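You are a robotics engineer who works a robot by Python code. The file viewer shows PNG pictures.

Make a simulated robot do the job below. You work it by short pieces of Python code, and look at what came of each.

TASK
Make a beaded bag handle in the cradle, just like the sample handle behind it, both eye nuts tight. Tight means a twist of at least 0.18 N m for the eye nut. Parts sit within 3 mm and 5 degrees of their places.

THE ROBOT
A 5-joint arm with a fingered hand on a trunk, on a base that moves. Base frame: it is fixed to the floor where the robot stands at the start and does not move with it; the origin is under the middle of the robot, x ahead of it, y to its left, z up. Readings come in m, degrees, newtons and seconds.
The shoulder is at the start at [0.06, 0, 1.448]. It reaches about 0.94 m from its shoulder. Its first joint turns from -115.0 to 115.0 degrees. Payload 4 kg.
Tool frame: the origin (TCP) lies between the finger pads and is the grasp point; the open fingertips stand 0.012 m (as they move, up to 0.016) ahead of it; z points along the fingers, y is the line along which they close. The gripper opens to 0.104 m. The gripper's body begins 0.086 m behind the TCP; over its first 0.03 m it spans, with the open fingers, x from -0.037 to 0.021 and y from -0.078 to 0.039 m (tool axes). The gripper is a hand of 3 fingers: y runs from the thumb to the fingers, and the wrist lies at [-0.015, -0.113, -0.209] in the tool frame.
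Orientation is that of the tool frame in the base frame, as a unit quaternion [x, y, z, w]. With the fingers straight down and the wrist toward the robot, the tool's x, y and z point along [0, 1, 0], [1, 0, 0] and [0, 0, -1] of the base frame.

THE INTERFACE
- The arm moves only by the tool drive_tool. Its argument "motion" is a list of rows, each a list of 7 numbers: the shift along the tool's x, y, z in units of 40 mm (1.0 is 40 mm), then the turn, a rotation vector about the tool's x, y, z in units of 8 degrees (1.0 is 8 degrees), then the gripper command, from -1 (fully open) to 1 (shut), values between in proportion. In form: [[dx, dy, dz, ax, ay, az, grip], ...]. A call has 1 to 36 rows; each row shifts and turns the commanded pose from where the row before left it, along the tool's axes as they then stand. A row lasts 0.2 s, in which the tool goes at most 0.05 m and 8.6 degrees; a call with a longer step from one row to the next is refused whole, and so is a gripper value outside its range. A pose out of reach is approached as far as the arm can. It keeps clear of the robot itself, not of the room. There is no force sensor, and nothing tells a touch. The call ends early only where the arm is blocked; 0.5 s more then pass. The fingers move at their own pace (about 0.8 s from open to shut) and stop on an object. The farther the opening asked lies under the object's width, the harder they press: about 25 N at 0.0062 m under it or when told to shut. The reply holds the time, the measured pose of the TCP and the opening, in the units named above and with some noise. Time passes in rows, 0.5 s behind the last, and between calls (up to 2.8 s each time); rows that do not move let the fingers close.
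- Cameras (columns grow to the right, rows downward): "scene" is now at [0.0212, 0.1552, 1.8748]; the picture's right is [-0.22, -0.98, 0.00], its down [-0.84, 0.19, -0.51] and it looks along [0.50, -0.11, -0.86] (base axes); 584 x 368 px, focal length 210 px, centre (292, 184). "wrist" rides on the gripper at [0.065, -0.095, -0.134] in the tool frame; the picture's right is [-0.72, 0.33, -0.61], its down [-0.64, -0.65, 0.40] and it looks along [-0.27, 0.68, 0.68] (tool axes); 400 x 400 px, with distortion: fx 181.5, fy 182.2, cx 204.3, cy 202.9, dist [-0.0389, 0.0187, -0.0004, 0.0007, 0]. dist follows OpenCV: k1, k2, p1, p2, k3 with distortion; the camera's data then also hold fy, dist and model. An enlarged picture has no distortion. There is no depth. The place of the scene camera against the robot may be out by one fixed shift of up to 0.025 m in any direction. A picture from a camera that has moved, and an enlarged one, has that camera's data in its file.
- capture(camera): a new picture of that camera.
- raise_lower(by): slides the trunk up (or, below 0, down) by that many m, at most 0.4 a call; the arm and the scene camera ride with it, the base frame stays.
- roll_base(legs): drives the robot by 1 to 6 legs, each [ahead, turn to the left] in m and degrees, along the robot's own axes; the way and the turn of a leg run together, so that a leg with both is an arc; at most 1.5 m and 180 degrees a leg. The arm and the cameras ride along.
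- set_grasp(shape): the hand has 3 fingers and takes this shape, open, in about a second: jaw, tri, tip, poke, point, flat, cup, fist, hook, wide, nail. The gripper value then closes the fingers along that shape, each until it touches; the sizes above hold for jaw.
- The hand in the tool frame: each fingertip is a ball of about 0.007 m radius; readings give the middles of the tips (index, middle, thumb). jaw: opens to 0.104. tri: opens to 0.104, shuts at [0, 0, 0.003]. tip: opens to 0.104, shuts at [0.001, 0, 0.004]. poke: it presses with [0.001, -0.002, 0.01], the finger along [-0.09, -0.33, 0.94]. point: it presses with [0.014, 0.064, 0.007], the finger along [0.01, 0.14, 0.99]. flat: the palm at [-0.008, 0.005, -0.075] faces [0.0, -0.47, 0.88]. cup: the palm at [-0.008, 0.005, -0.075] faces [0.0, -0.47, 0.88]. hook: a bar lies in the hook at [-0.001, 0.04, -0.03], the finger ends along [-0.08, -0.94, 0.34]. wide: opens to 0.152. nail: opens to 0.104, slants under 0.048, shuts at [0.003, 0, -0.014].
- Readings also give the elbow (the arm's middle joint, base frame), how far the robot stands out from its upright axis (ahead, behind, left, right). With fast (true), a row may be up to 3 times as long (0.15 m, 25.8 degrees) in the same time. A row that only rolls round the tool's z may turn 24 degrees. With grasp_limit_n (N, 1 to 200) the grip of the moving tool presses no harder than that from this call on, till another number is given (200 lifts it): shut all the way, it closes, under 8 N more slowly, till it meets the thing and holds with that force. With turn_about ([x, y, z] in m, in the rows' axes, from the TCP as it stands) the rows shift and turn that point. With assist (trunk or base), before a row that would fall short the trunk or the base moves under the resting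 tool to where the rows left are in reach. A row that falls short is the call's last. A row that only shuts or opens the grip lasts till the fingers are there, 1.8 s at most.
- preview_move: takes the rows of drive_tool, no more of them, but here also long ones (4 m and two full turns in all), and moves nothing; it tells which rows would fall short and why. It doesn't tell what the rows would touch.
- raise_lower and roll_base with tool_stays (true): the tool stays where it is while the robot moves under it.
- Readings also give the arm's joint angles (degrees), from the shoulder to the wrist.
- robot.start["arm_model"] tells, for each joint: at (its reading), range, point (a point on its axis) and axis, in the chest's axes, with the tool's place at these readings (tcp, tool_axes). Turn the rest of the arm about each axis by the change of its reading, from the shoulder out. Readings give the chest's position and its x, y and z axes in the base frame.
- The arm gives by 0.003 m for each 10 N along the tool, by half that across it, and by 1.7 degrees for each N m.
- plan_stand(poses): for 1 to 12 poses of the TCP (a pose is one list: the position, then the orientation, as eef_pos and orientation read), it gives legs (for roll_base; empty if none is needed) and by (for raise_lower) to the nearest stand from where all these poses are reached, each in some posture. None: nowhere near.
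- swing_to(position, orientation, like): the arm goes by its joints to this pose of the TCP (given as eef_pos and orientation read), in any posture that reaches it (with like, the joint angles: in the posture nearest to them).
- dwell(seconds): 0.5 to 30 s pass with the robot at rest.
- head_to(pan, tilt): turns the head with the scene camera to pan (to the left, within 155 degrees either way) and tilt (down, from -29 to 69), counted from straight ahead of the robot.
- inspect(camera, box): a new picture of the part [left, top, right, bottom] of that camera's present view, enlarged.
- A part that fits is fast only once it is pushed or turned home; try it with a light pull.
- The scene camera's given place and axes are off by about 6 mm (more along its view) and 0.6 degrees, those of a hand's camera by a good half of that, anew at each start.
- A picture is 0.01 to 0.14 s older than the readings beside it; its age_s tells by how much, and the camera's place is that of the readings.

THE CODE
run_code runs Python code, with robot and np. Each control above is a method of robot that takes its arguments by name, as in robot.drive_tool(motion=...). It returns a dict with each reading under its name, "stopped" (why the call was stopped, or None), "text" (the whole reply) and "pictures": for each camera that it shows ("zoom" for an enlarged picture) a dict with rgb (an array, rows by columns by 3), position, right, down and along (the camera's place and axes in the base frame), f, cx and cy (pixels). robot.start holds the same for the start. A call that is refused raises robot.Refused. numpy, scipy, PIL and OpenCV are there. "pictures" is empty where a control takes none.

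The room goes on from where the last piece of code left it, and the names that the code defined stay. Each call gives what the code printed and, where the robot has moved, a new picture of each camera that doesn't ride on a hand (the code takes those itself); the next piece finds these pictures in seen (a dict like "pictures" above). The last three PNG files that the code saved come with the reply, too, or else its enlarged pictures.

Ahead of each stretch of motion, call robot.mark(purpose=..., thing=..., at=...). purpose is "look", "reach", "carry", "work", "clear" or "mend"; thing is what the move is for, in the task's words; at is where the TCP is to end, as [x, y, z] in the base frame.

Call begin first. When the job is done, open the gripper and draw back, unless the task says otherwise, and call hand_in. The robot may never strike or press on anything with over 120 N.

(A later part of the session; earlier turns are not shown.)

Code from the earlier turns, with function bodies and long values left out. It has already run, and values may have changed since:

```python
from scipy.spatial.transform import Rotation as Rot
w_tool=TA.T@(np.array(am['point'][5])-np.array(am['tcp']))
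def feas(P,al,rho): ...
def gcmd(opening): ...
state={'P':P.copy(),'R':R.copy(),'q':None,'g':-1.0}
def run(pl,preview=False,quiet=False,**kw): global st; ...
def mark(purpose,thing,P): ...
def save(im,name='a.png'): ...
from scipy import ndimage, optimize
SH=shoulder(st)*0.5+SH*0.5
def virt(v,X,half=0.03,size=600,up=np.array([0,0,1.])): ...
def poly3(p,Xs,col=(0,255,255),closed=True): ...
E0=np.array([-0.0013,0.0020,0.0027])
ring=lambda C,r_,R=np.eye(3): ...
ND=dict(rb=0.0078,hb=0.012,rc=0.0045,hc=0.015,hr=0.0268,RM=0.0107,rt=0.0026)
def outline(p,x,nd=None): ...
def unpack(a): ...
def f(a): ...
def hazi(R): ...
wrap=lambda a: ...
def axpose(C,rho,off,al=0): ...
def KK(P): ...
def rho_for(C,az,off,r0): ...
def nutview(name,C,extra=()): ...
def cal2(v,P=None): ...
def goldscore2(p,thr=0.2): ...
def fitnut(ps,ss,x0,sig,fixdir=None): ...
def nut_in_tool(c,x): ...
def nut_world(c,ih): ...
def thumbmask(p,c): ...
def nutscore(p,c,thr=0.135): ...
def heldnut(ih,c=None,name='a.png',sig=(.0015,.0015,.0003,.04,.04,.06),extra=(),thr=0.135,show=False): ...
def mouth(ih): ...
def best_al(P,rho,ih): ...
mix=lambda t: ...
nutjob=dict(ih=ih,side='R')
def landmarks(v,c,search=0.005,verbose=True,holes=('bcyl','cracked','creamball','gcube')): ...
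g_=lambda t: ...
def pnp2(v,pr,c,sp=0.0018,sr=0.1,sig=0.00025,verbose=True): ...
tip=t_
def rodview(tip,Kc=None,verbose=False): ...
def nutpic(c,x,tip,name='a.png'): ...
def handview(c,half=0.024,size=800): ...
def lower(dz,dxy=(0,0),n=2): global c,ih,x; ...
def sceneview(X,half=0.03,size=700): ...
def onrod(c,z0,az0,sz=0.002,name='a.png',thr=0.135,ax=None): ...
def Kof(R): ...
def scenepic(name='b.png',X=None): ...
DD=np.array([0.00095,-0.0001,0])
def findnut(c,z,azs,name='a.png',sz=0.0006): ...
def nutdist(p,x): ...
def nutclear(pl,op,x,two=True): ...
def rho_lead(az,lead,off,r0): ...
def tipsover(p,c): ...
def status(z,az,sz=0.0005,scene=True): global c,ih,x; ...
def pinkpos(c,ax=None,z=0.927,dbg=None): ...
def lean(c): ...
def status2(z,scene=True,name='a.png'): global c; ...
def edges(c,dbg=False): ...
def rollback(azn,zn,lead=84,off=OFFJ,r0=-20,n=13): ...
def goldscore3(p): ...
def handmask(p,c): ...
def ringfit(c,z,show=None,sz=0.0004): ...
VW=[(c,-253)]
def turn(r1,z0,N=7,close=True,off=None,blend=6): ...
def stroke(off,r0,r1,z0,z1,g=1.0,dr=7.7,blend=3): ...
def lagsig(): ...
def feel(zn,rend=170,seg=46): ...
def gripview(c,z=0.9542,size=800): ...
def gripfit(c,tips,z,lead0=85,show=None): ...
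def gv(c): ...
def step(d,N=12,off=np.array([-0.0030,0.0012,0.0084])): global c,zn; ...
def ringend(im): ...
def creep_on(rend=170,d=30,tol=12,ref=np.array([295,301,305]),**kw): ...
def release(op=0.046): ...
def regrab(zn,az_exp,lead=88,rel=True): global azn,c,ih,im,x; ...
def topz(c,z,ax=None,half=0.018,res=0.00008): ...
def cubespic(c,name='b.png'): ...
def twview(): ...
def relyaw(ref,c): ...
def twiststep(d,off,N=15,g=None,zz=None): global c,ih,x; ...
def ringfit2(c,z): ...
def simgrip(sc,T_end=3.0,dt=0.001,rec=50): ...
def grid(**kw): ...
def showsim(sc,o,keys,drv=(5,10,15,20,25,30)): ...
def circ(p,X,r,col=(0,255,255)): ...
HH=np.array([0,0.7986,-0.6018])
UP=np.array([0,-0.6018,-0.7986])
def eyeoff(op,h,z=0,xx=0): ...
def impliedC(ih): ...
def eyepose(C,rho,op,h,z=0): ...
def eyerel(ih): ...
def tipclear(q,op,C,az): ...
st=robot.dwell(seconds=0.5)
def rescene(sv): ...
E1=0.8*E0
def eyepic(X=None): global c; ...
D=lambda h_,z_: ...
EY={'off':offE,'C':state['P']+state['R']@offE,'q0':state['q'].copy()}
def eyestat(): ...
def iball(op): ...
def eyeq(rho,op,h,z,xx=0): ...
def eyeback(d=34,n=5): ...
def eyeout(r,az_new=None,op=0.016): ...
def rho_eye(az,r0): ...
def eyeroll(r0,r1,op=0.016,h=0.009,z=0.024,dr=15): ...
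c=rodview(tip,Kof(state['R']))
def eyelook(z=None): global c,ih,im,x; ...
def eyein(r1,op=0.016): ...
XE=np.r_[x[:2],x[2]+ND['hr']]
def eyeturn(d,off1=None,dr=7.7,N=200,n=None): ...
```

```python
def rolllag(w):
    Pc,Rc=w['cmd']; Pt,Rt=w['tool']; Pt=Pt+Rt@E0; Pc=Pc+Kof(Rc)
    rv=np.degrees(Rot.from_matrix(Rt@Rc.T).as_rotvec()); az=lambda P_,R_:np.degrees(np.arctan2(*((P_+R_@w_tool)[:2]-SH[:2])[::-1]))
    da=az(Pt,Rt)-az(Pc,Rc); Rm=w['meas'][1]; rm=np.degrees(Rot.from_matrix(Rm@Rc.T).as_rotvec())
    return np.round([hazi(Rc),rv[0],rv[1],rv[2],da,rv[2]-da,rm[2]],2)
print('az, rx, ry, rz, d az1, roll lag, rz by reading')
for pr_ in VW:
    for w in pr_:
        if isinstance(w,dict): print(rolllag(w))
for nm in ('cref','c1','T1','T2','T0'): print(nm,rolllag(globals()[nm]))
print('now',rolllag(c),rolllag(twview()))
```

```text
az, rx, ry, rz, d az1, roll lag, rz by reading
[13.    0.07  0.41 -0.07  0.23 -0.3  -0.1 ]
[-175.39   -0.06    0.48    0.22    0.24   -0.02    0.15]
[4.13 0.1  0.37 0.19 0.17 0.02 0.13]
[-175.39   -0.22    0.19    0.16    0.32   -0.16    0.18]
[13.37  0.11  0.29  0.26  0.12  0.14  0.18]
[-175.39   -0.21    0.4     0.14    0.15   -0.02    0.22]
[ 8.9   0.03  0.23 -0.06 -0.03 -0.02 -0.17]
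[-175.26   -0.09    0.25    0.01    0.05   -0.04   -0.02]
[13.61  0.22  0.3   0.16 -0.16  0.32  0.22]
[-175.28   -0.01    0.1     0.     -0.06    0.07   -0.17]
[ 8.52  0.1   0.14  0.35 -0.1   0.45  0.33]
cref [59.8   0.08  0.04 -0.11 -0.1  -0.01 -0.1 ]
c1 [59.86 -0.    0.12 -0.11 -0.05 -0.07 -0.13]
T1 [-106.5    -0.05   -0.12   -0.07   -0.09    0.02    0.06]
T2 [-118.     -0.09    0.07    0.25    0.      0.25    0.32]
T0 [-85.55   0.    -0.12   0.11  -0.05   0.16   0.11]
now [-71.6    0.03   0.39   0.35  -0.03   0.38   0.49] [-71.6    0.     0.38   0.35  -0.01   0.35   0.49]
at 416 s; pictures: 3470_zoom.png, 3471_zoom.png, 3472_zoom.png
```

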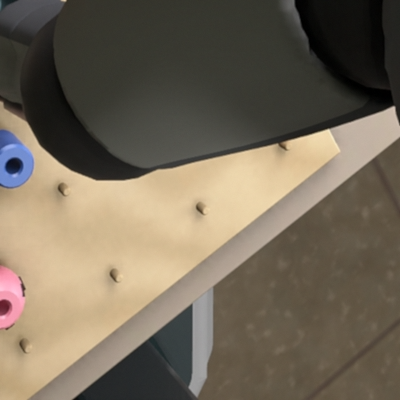

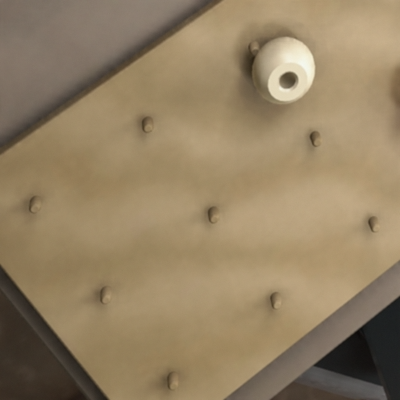

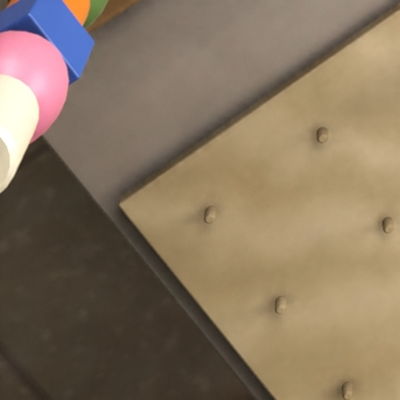

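```python
FG=[]; RL=[]
def fingerpic():
    z=robot.inspect(camera='wrist',box=[160,210,226,276])['pictures']['zoom']; return z['rgb']
def eyestat():
    eyepic(); T=twview(); r_=rolllag(T); RL.append(np.r_[state['q'][4],r_,st['joint angles'][6]-state['q'][4]]); FG.append(fingerpic())
    print('rho, az, rx, ry, rz, daz1, lag, rz read, joint'); print(np.round(RL[-4:],2)); save(np.hstack(FG[-4:]),'b.png')
RL.append(np.r_[state['q'][4],rolllag(c),st['joint angles'][6]-state['q'][4]]); FG.append(fingerpic())
eyeturn(35,EY['off']+state['R'].T@np.array([0.0006,0.0004,0.0]),N=14); eyestat()
```

```text
t 417.4 rows 5 stopped None P [0.6051 0.5056 0.9798] err mm [ 1.3588 -1.3951 -2.1351] ang [0.05 0.39 0.72] open 0.0013
pnp [-0.41  0.35 -0.23] [ 0.007  0.024 -0.008] res [3.9 0.4 0.8 0.6 1.2 0.9 0.3]
tips [[0.0038, -0.0034, -0.0005], [-0.0082, -0.0009, -0.059], [-0.0037, 0.0084, -0.0032]] 0.0013 index rel. nominal eye [ -2.3 -16.3   0.5] lean [ 1.1 -2. ]
rho, az, rx, ry, rz, daz1, lag, rz read, joint
[[  62.47  -71.6     0.03    0.39    0.35   -0.03    0.38    0.49   -0.57]
 [  97.47 -105.61   -0.06    0.27    0.82    0.03    0.8     0.72   -0.97]]
at 417 s; pictures: scene, a.png, b.png
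```

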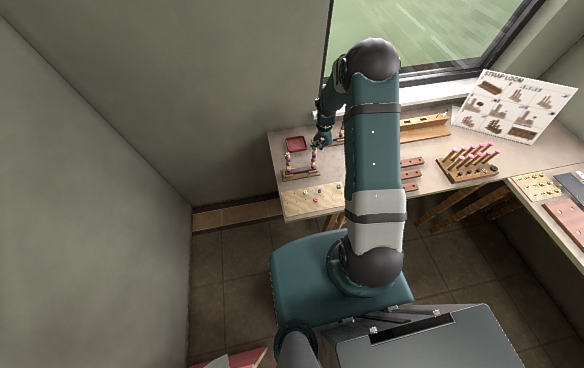

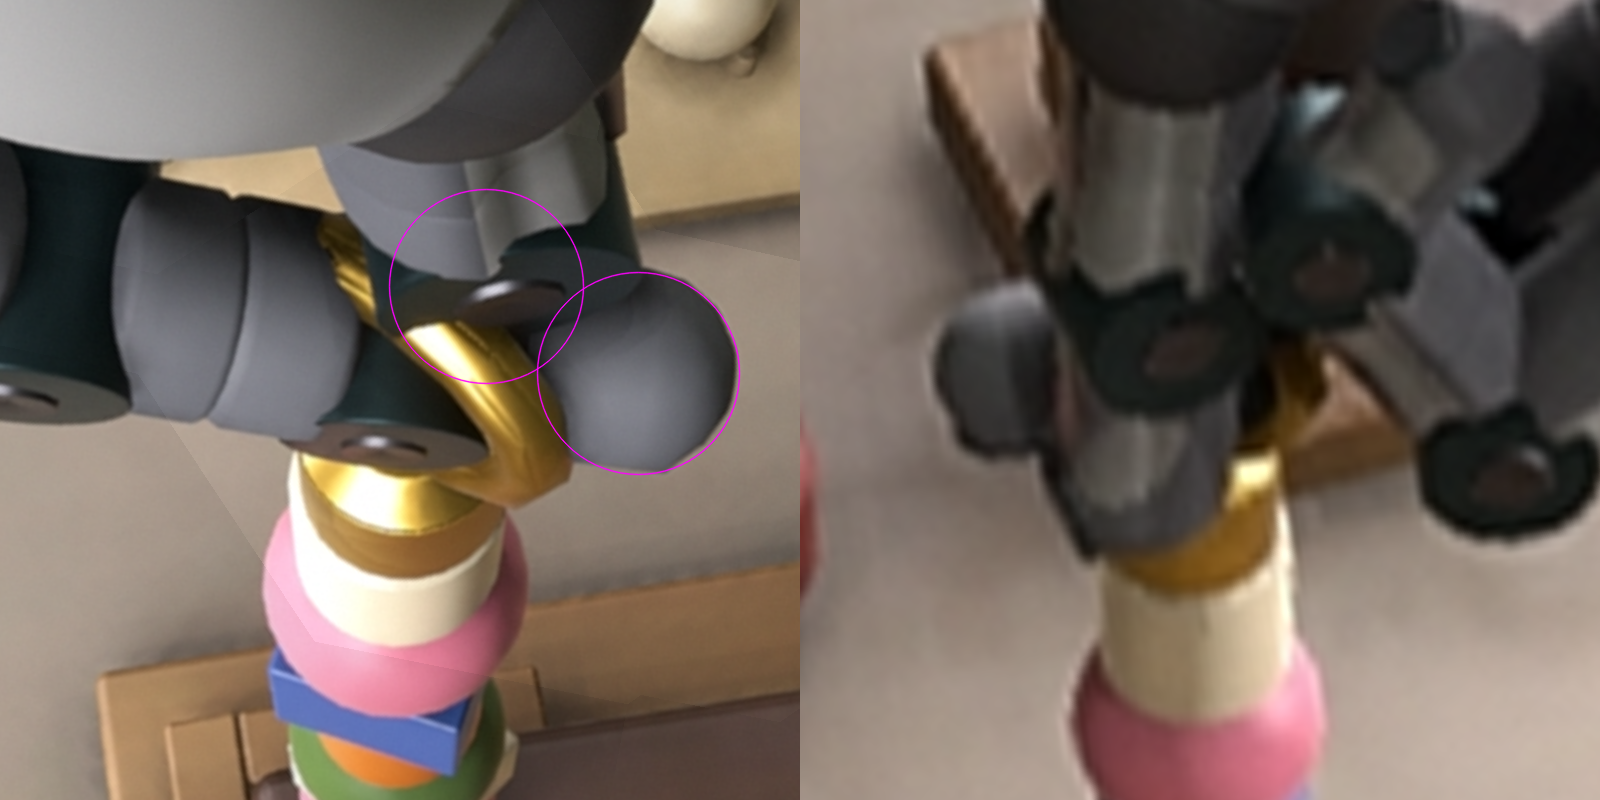

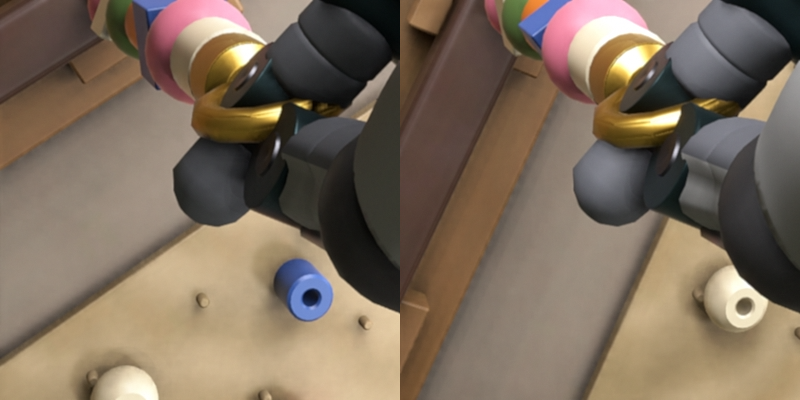

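```python
eyeturn(4,N=14); eyestat()
```

```text
t 417.9 rows 1 stopped None P [0.6065 0.5051 0.9791] err mm [ 1.8408 -1.9023 -2.8351] ang [0.05 0.13 1.05] open 0.0013
pnp [-0.09  0.6  -0.26] [ 0.023  0.003 -0.008] res [4.5 0.3 0.8 0.5 1.3 0.8 0.3]
tips [[0.0038, -0.0034, -0.0005], [-0.0082, -0.0009, -0.059], [-0.0037, 0.0084, -0.0032]] 0.0013 index rel. nominal eye [ -1.8 -16.5   0.3] lean [ 1.7 -1.8]
rho, az, rx, ry, rz, daz1, lag, rz read, joint
[[  62.47  -71.6     0.03    0.39    0.35   -0.03    0.38    0.49   -0.57]
 [  97.47 -105.61   -0.06    0.27    0.82    0.03    0.8     0.72   -0.97]
 [ 101.47 -109.44   -0.1     0.1     1.04    0.04    1.      1.05   -1.17]]
at 418 s; pictures: scene, a.png, b.png
```

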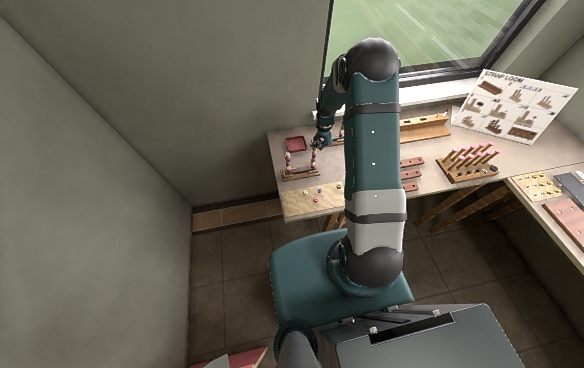

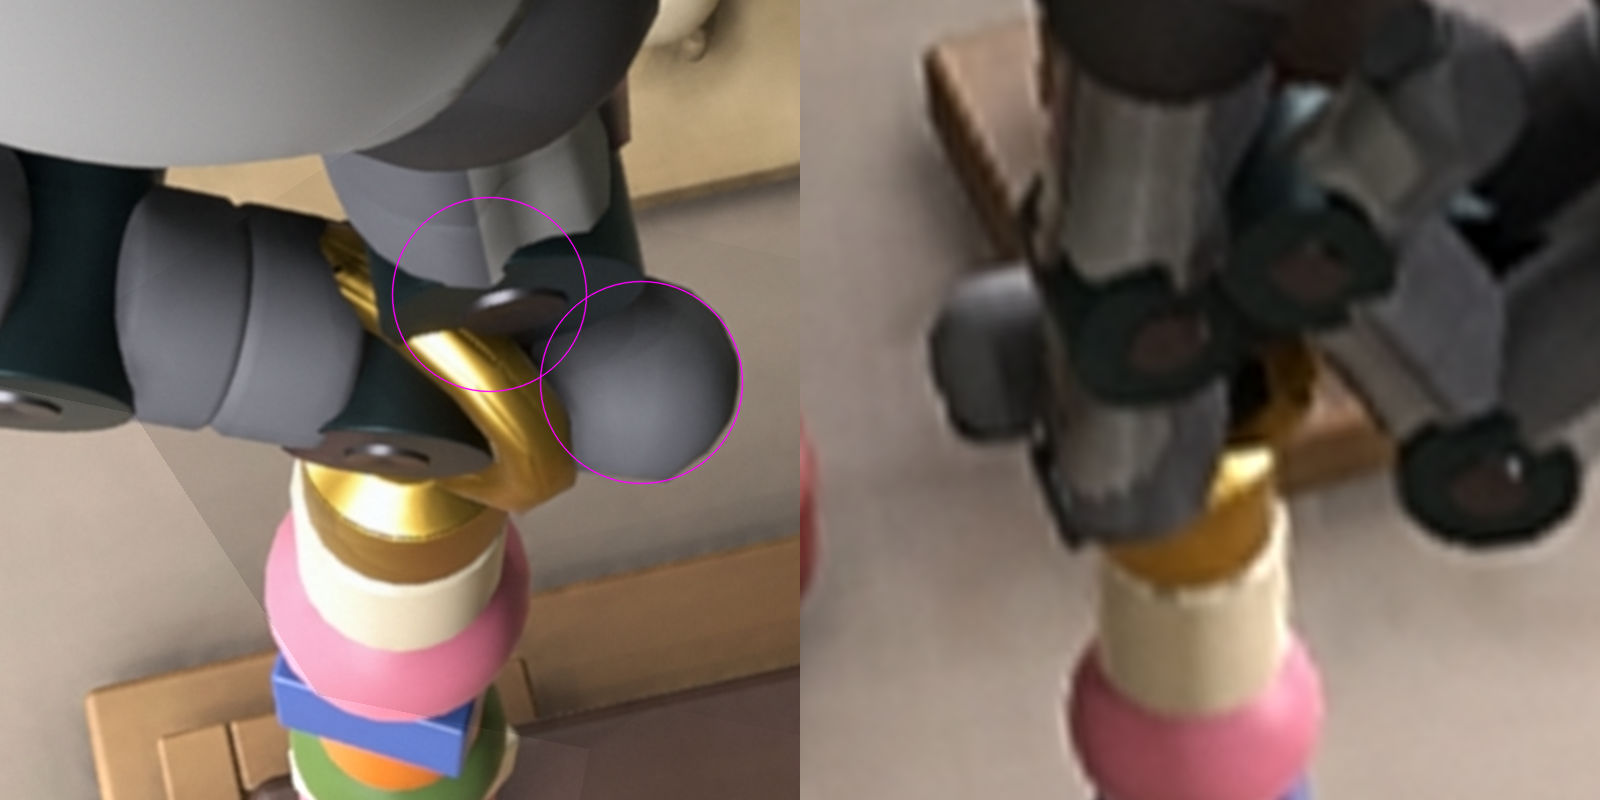

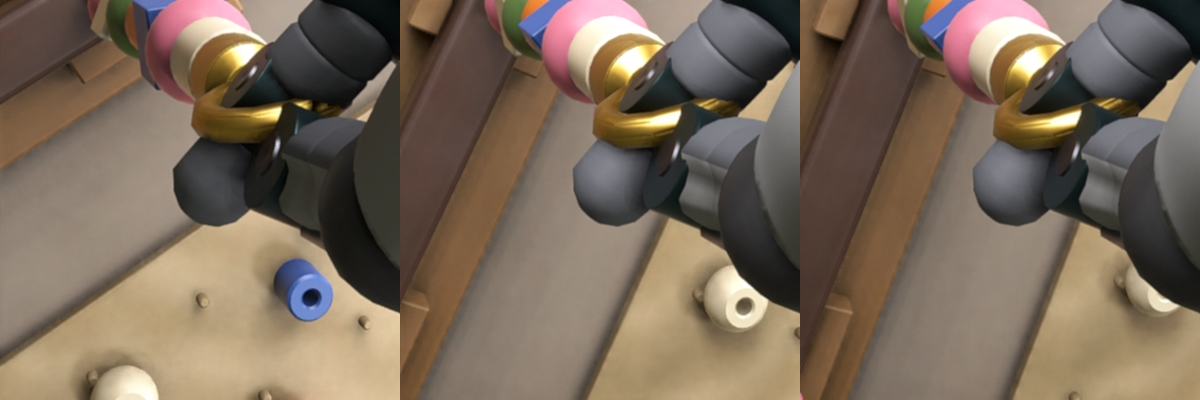

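```python
hz=lambda o:np.round(np.array([o[0],o@HH,o@UP])*1000,1)
print('off',hz(EY['off']),'deep',hz(EY['deep']),'sh',hz(EY['sh']))
def eyemove(d,off1,N,n=4,g=1.0,purpose='clear'):
    r0=state['q'][4]; off0=EY['off'].copy(); e0=state['q']-axpose(EY['C'],r0,off0,0)
    pl=[(axpose(EY['C'],r0+d*i/n,off0+(off1-off0)*i/n,0)+e0*(1-i/n),g) for i in range(1,n+1)]; EY['off']=off1.copy()
    mark(purpose,('right' if nutjob['side']=='R' else 'left')+' eye nut',pl[-1][0][:3]); run(pl,grasp_limit_n=N)
eyemove(-28,EY['off']-0.0025*UP+0.0005*HH-np.array([0.0015,0,0]),7); eyepic(); print(rolllag(c))
```

```text
off [ 4.9 13.  -1.1] deep [ 3.3  6.  -5.5] sh [ 0.2  3.6 -9.6]
t 419.1 rows 4 stopped None P [0.6017 0.503  0.9836] err mm [ 1.6359 -2.3084 -0.835 ] ang [ 0.02  0.22 -0.03] open 0.0011
pnp [ 0.01 -0.11 -0.04] [-0.005  0.007 -0.011] res [1.5 0.1 1.2 0.8 1.4]
tips [[0.0026, -0.0043, -0.0009], [-0.0082, -0.0009, -0.059], [-0.0039, 0.0082, -0.0023]] 0.0011 index rel. nominal eye [ -1.1 -16.1   4.4] lean [ 2.7 -5.1]
[-82.4    0.04   0.22   0.22  -0.08   0.3   -0.03]
at 419 s; pictures: scene, a.png
```

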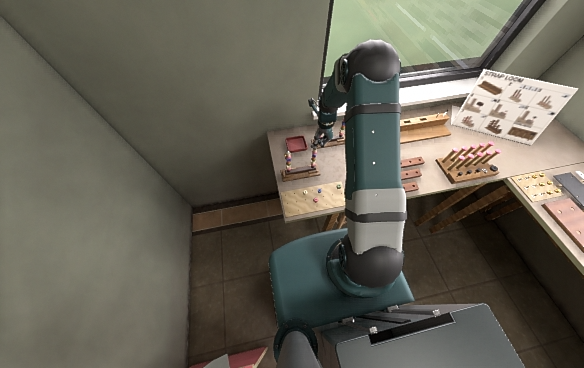

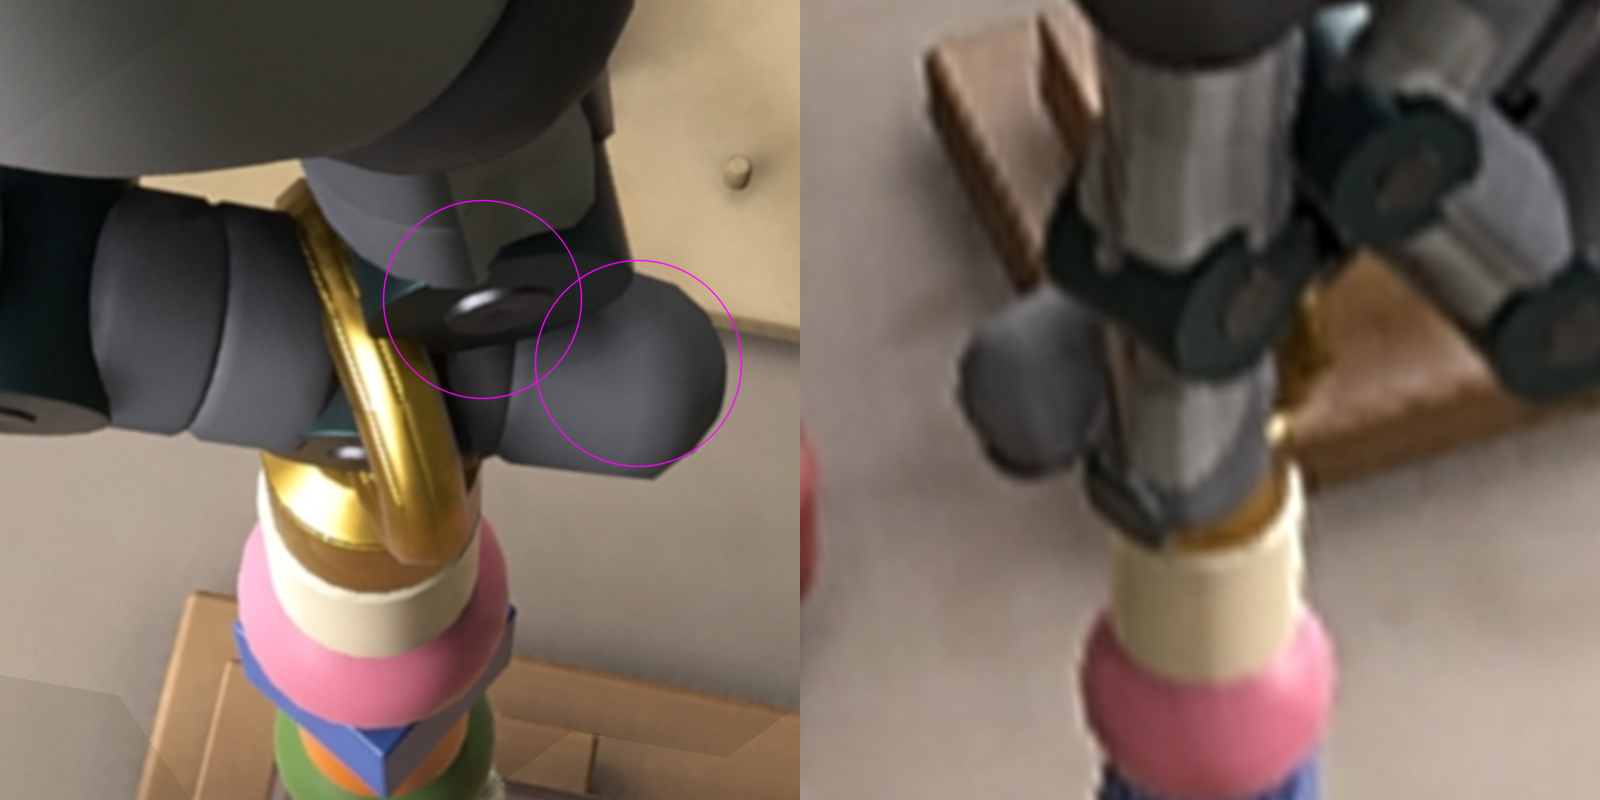

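```python
eyemove(-17,EY['off']+0.0012*UP+0.001*HH-np.array([0.0008,0,0]),2); eyepic()
```

```text
t 420.5 rows 4 stopped None P [0.5992 0.501  0.9826] err mm [ 2.3243 -3.5161 -0.6351] ang [0.02 0.22 0.25] open 0.0
pnp [ 0.4  -0.06 -0.11] [-0.001 -0.023 -0.076] res [0.2 1.5 0.3 0.8 1.1 1.1]
tips [[0.003, -0.0035, -0.0008], [-0.0098, -0.0032, -0.0546], [-0.0045, 0.0086, -0.0018]] 0.0 index rel. nominal eye [  0.5 -16.1   2.6] lean [ 4.9 -5.6]
at 420 s; pictures: scene, a.png
```

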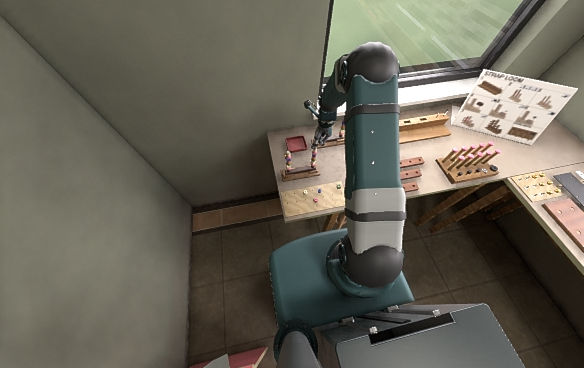

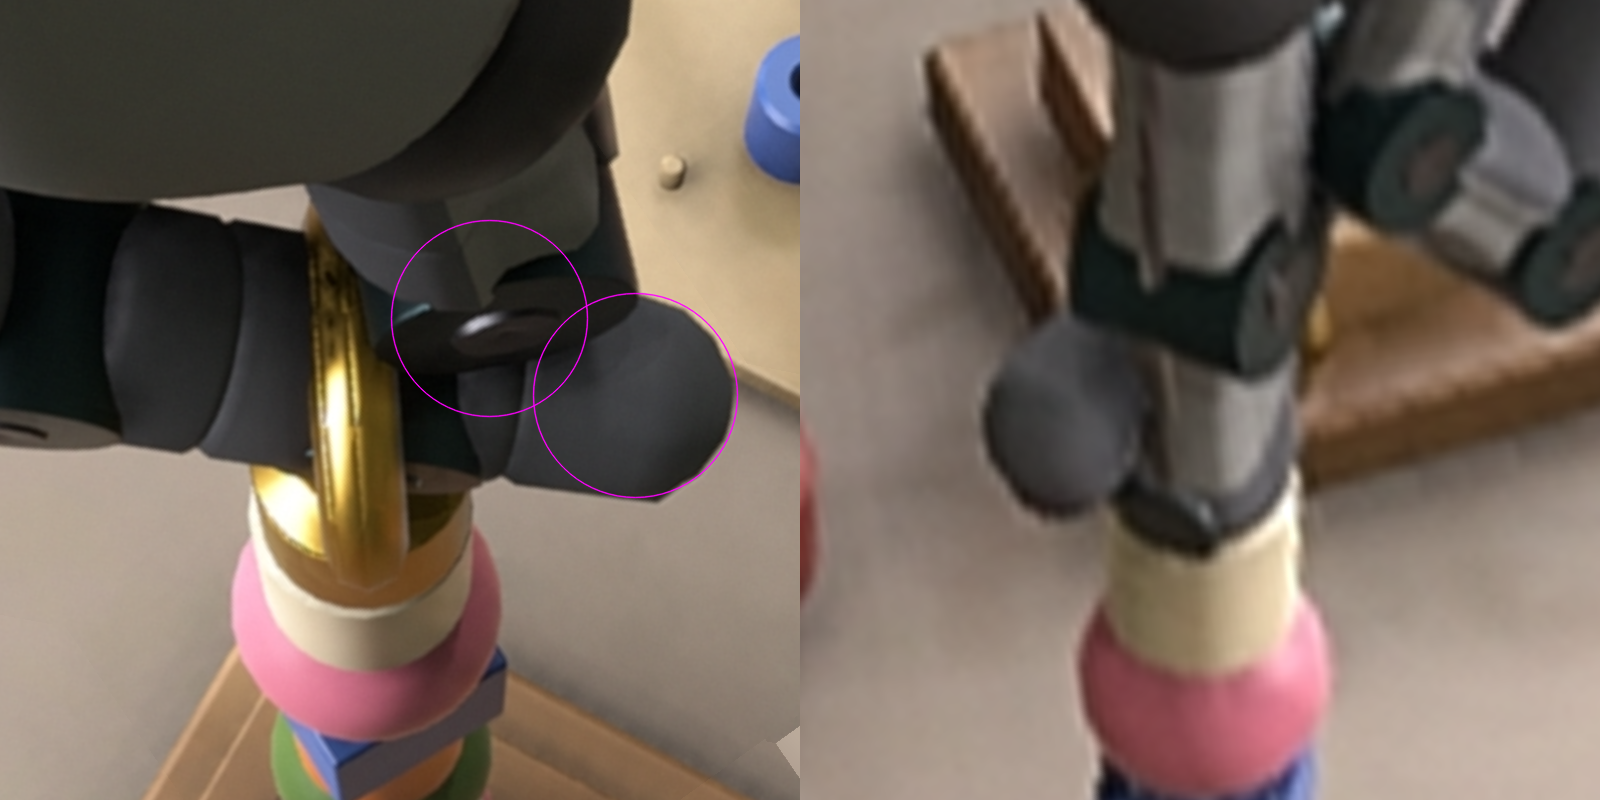

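```python
eyemove(0,EY['off']-0.0012*UP+0.005*HH+np.array([0.0008,0,0]),2,n=3,g=gcmd(0.0033)); eyepic()
```

```text
t 421.6 rows 3 stopped None P [0.595  0.5054 0.9834] err mm [ 1.0768 -3.2457 -1.035 ] ang [ 0.14  0.24 -0.04] open 0.0037
pnp [ 0.68 -0.17  0.37] [-0.011  0.023 -0.022] res [0.2 1.5 0.8 0.7 0.4 2.2 0.7]
tips [[0.0028, -0.0038, -0.0023], [-0.0094, -0.003, -0.0555], [-0.0045, 0.007, -0.0034]] 0.0037 index rel. nominal eye [ -0.8 -20.4   5.5] lean [ 1.4 -2.4]
at 422 s; pictures: scene, a.png
```

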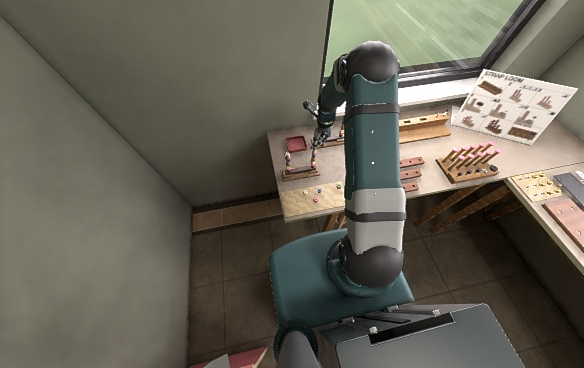

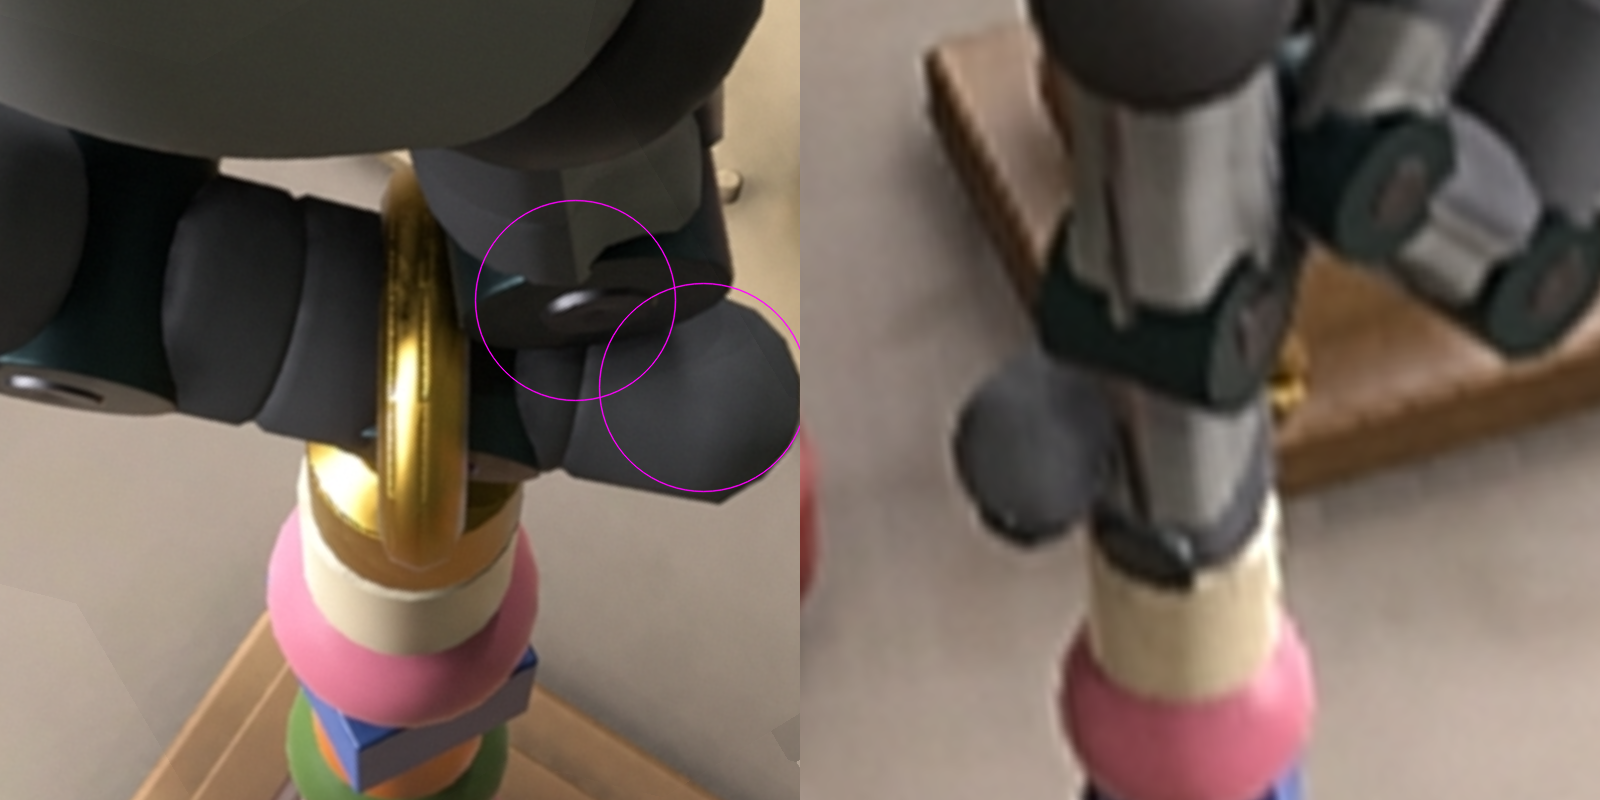

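```python
eyemove(0,EY['off']-0.003*HH,2,n=3,g=gcmd(0.011)); eyepic()
```

```text
t 423.5 rows 3 stopped None P [0.5969 0.5029 0.9847] err mm [ 1.6468 -3.0564  0.265 ] ang [0.06 0.16 0.33] open 0.0087
pnp [-0.34 -0.32  0.29] [-0.014  0.049 -0.024] res [0.1 1.5 0.2 1.  1.2 0.8 1.3]
tips [[0.0021, 0.006, 0.0021], [-0.0085, -0.0046, -0.0502], [-0.0018, -0.0099, 0.0027]] 0.0087 index rel. nominal eye [ -2.3 -12.5  -3.5] lean [ 1.  -3.4]
at 424 s; pictures: scene, a.png
```

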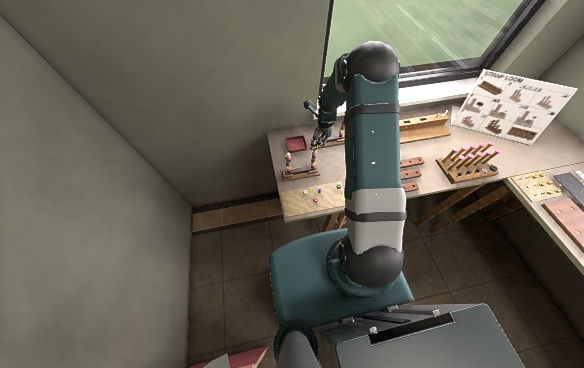

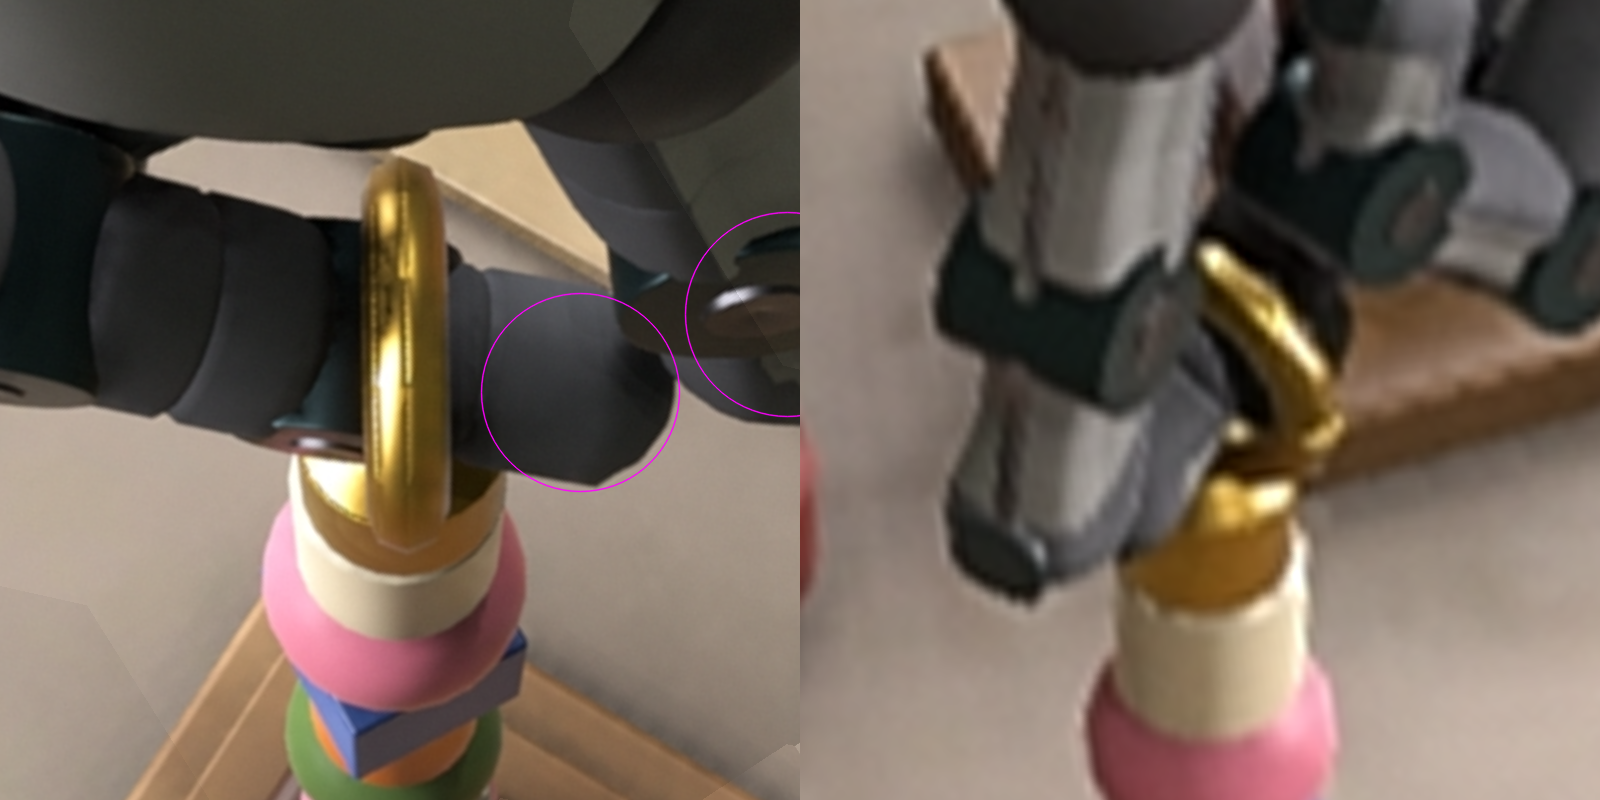

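```python
r=state['q'][4]; d=iball(0.011)+E1+DD-state['R'].T@(EY['C']-state['P']); print('now (x,h,z)',hz(d))
pl=[(eyeq(r,0.011,h_/1000,z_/1000,x_/1000),gcmd(0.011)) for x_,h_,z_ in ((-2.2,-7.8,-7.0),(-0.6,-6.3,-4.0),(0,-4.3,-2.0),(0,-1.8,-0.3),(0,1,1.1),(0,4,2.0),(0,6,2.6))]
mark('clear','right eye nut',pl[-1][0][:3]); run(pl,grasp_limit_n=2); eyepic()
```

```text
now (x,h,z) [-3.3 -9.2 -9.6]
t 425.4 rows 7 stopped None P [0.607  0.4913 0.9935] err mm [ 2.3374 -2.3116 -3.1848] ang [-0.02  0.4   0.01] open 0.0123
pnp [0.69 0.13 0.35] [0.018 0.017 0.008] res [0.1 1.4 0.3 1.5 0.5]
tips [[0.0011, 0.0115, 0.0026], [-0.0083, -0.0046, -0.0485], [-0.0009, -0.0107, 0.0014]] 0.0123 index rel. nominal eye [1.4 6.5 4.1] lean [  8.1 -13.4]
at 425 s; pictures: scene, a.png
```

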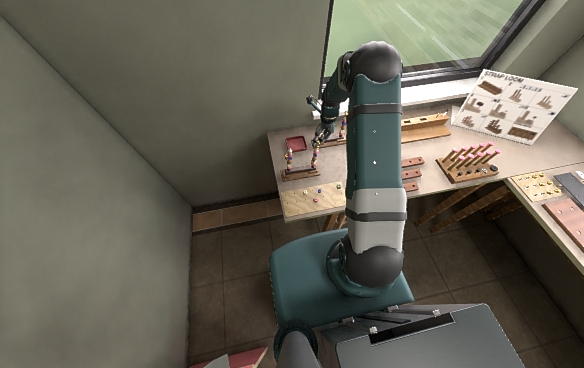

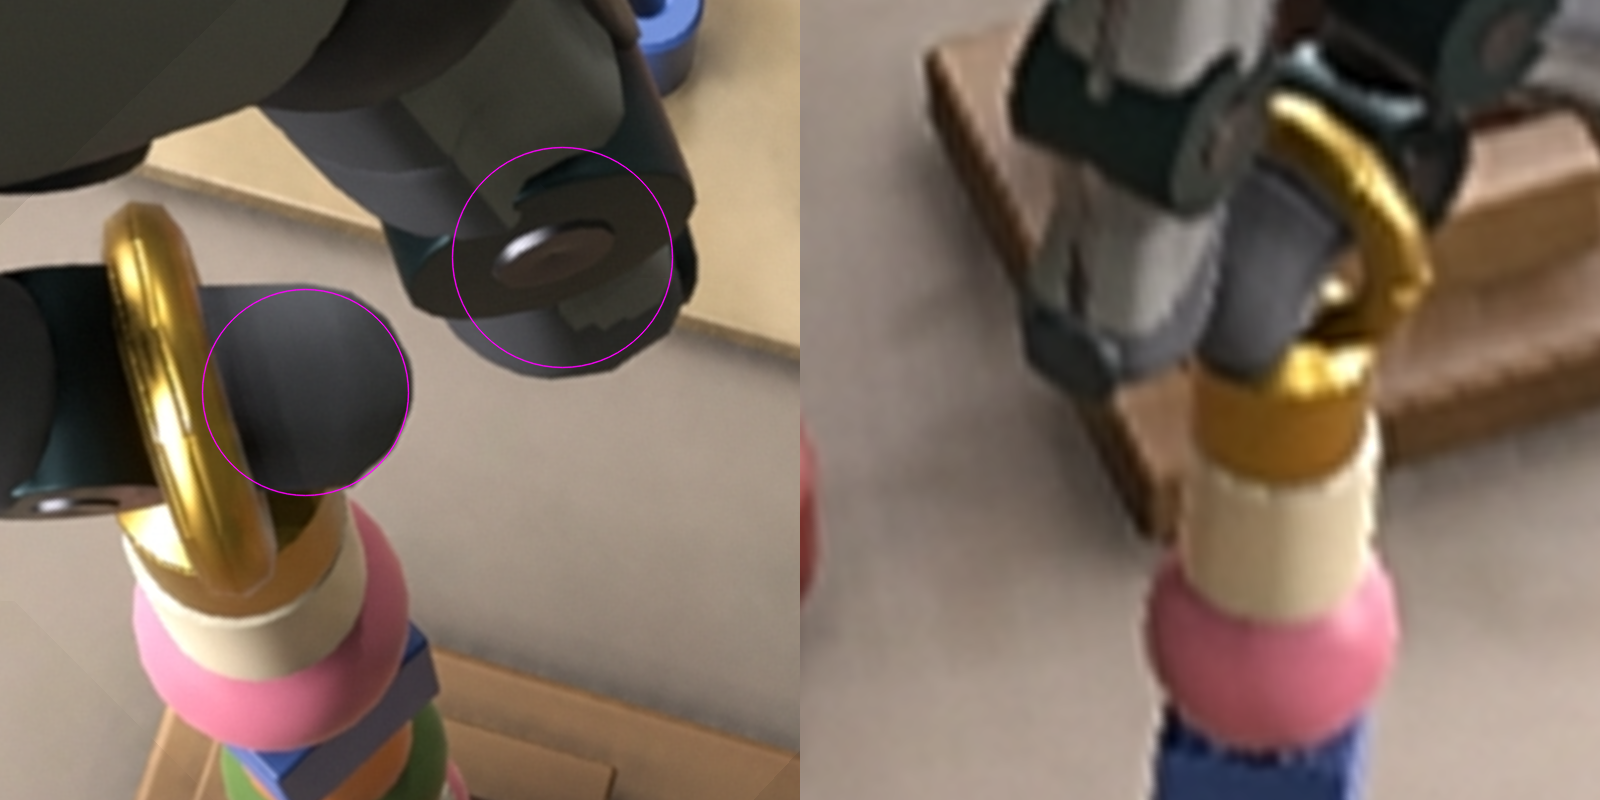

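```python
sc_,ps=sceneview(np.r_[0.61,0.55,0.89],half=0.13,size=900)
sc_,ps2=sceneview(np.r_[0.61,0.55,0.81],half=0.105,size=900)
save(np.hstack([ps['rgb'],ps2['rgb']]),'a.png')
```

```text
at 425 s; pictures: a.png
```

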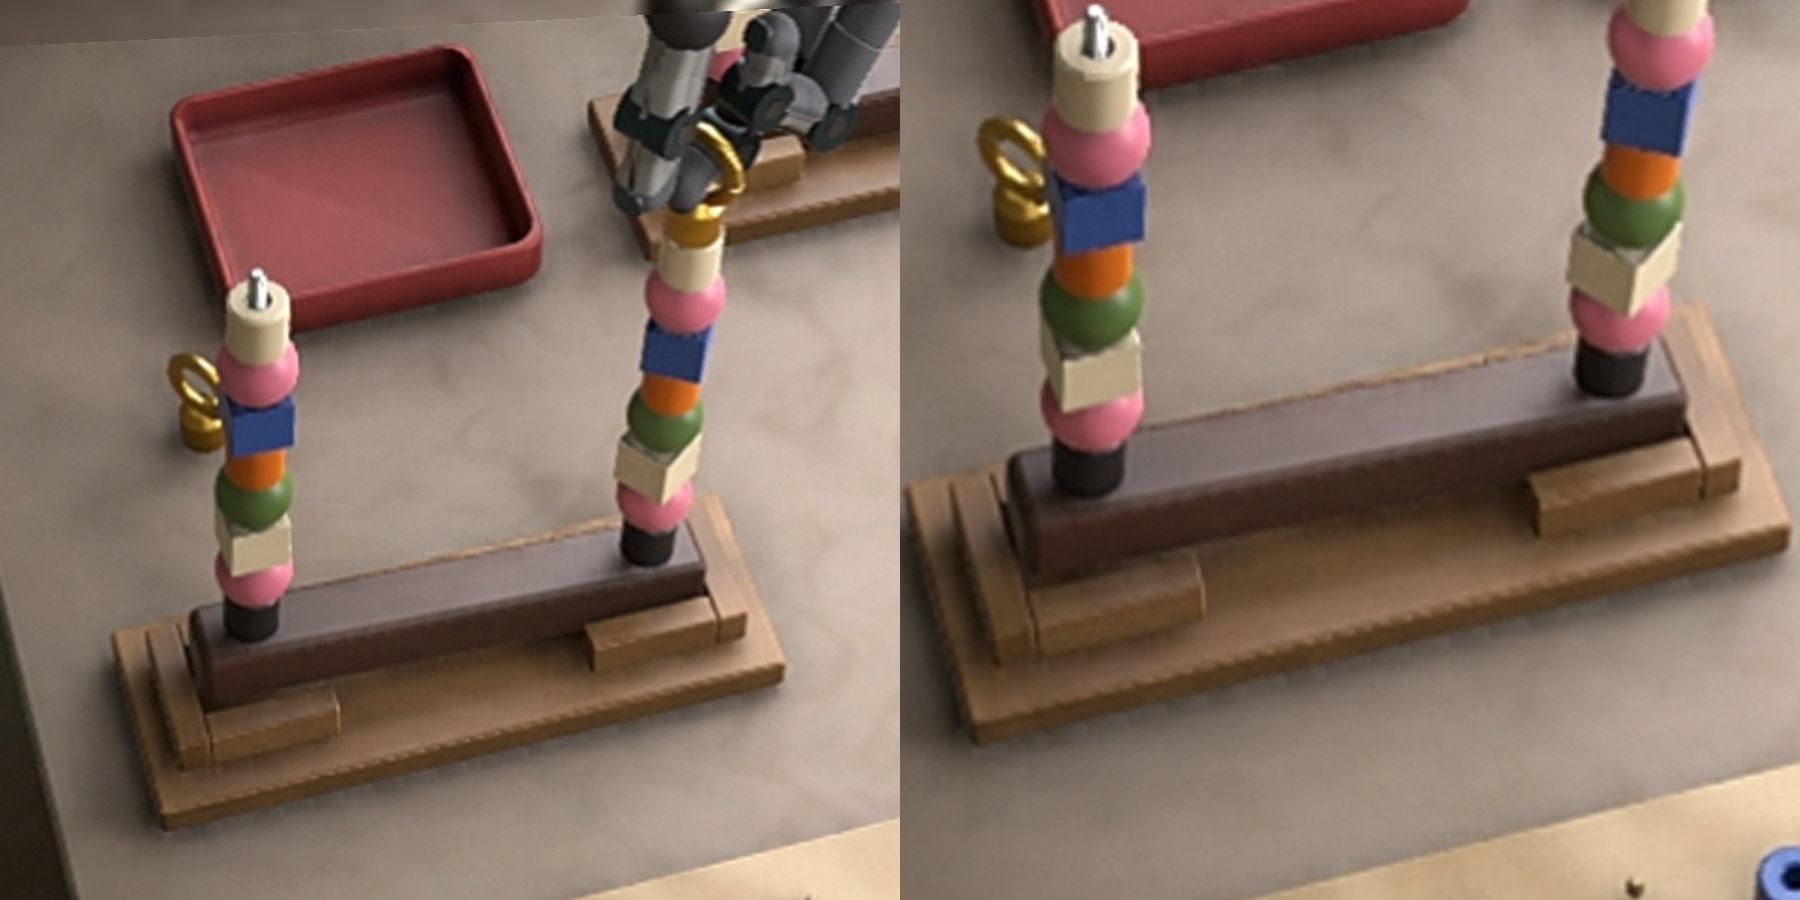

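```python
DLT=np.array([0.0082,-0.0106,0.0050]); offR=state['R'].T@(EY['C']+DLT-state['P']); print('ring rel index',hz(offR-(np.array(st['fingertips'][0])+E1+DD)))
LK=np.cos(np.radians(31))*HH+np.sin(np.radians(31))*UP
def linkdir(al,rho,off,C):
    q=axpose(C,rho,off,al); l=feas(q[:3],al,rho)@LK; return np.degrees(np.arctan2(l[1],l[0])),np.degrees(np.arcsin(l[2]))
def solve_link(az,e,off,C,x0): return optimize.least_squares(lambda a:[wrap(linkdir(a[0],a[1],off,C)[0]-az),linkdir(a[0],a[1],off,C)[1]-e],x0).x
al1,r1=solve_link(-68,19,offR,EY['C'],[-20,62]); print(al1,r1,state['q'])
r0=state['q'][4]; pl=[]
for s,t in ((0.25,0.0),(0.55,0.1),(0.85,0.3),(1,0.55),(1,0.8),(1,0.95),(1,1)):
    pl.append((axpose(EY['C']+DLT*(1-s),r0+(r1-r0)*t,offR,al1*t),gcmd(0.011)))
for q,g in pl: print(q.round(4))
print(run(pl,preview=True))
```

```text
ring rel index [2.4 6.8 0.8]
-27.93144112112986 71.18907403299986 [ 0.6046  0.4936  0.9967  0.     56.4686]
[ 0.6025  0.4962  0.9954 -0.     56.4686]
[ 0.6008  0.4995  0.9944 -2.7931 57.9406]
[ 0.6001  0.5029  0.9938 -8.3794 60.8847]
[  0.6011   0.5047   0.9937 -15.3623  64.5648]
[  0.6034   0.5049   0.9941 -22.3452  68.245 ]
[  0.6049   0.505    0.9941 -26.5349  70.453 ]
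[  0.6053   0.505    0.9941 -27.9314  71.1891]
every row is in reach
fingertips at the last pose, as now bent (base frame): [[0.772, 0.127, 0.983], [0.775, 0.097, 1.03], [0.781, 0.139, 0.999]]
at 425 s; pictures: scene
```

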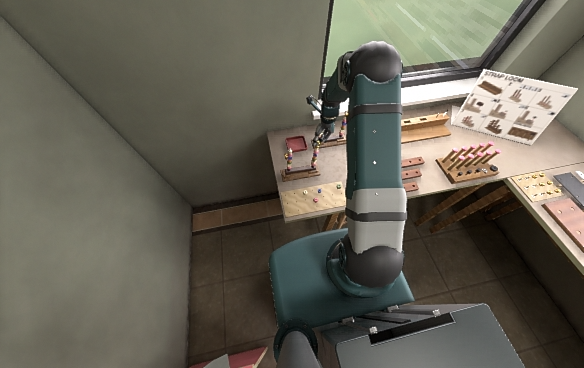

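```python
DLT=np.array([0.0080,-0.0113,0.0054]); offR=state['R'].T@(EY['C']+DLT-state['P'])
al1,r1=solve_link(-68,20.5,offR,EY['C'],[-20,62]); print(al1,r1)
r0=state['q'][4]; pl=[]
for s,t in ((0.2,0.0),(0.5,0.05),(0.8,0.25),(1,0.5),(1,0.77),(1,0.95),(1,1)):
    pl.append((axpose(EY['C']+DLT*(1-s),r0+(r1-r0)*t,offR,al1*t),gcmd(0.011)))
mark('mend','handle',pl[-1][0][:3]); run(pl,grasp_limit_n=2)
def eyepic2():
    global c
    c=rodview(tip,Kof(state['R'])); Pt,Rt=c['tool']; ft=np.array(st['fingertips'])+E0+E1; p=virt(c,XE-[0,0,0.003],half=0.028,size=600); p['rgb']=np.ascontiguousarray(p['rgb'])
    for k in (0,2): circ(p,Pt+Rt@ft[k],0.007,(255,0,255))
    poly3(p,ring(XE-[0,0,ND['hr']],ND['rb']))
    sc_,ps=sceneview(XE-[0,0,0.005],half=0.035,size=600); sc_,ps2=sceneview(np.r_[0.61,0.55,0.87],half=0.115,size=600); save(np.hstack([p['rgb'],ps['rgb'],ps2['rgb']]),'a.png')
    print('tips',st['fingertips'],st['opening'],'index rel. nominal eye (u,v,z)',((Pt+Rt@ft[0]-XE)*1000).round(1),'lean',(lean(c)*1000).round(1))
eyepic2()
```

```text
-23.95383837017084 69.7479556057515
t 427.2 rows 7 stopped None P [0.6063 0.5026 0.9911] err mm [ 2.0546 -3.086  -2.4992] ang [0.07 0.01 0.  ] open 0.0101
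pnp [0.56 0.05 0.1 ] [-0.001  0.008 -0.012] res [2.  1.  0.1 0.1 1.3 3.  1.4 1.9 0.5]
tips [[0.0013, 0.0091, 0.0037], [-0.0083, -0.0046, -0.0485], [-0.0009, -0.0107, 0.0014]] 0.0101 index rel. nominal eye (u,v,z) [-3.   8.9  1.3] lean [ 1.6 -2.6]
at 427 s; pictures: scene, a.png
```

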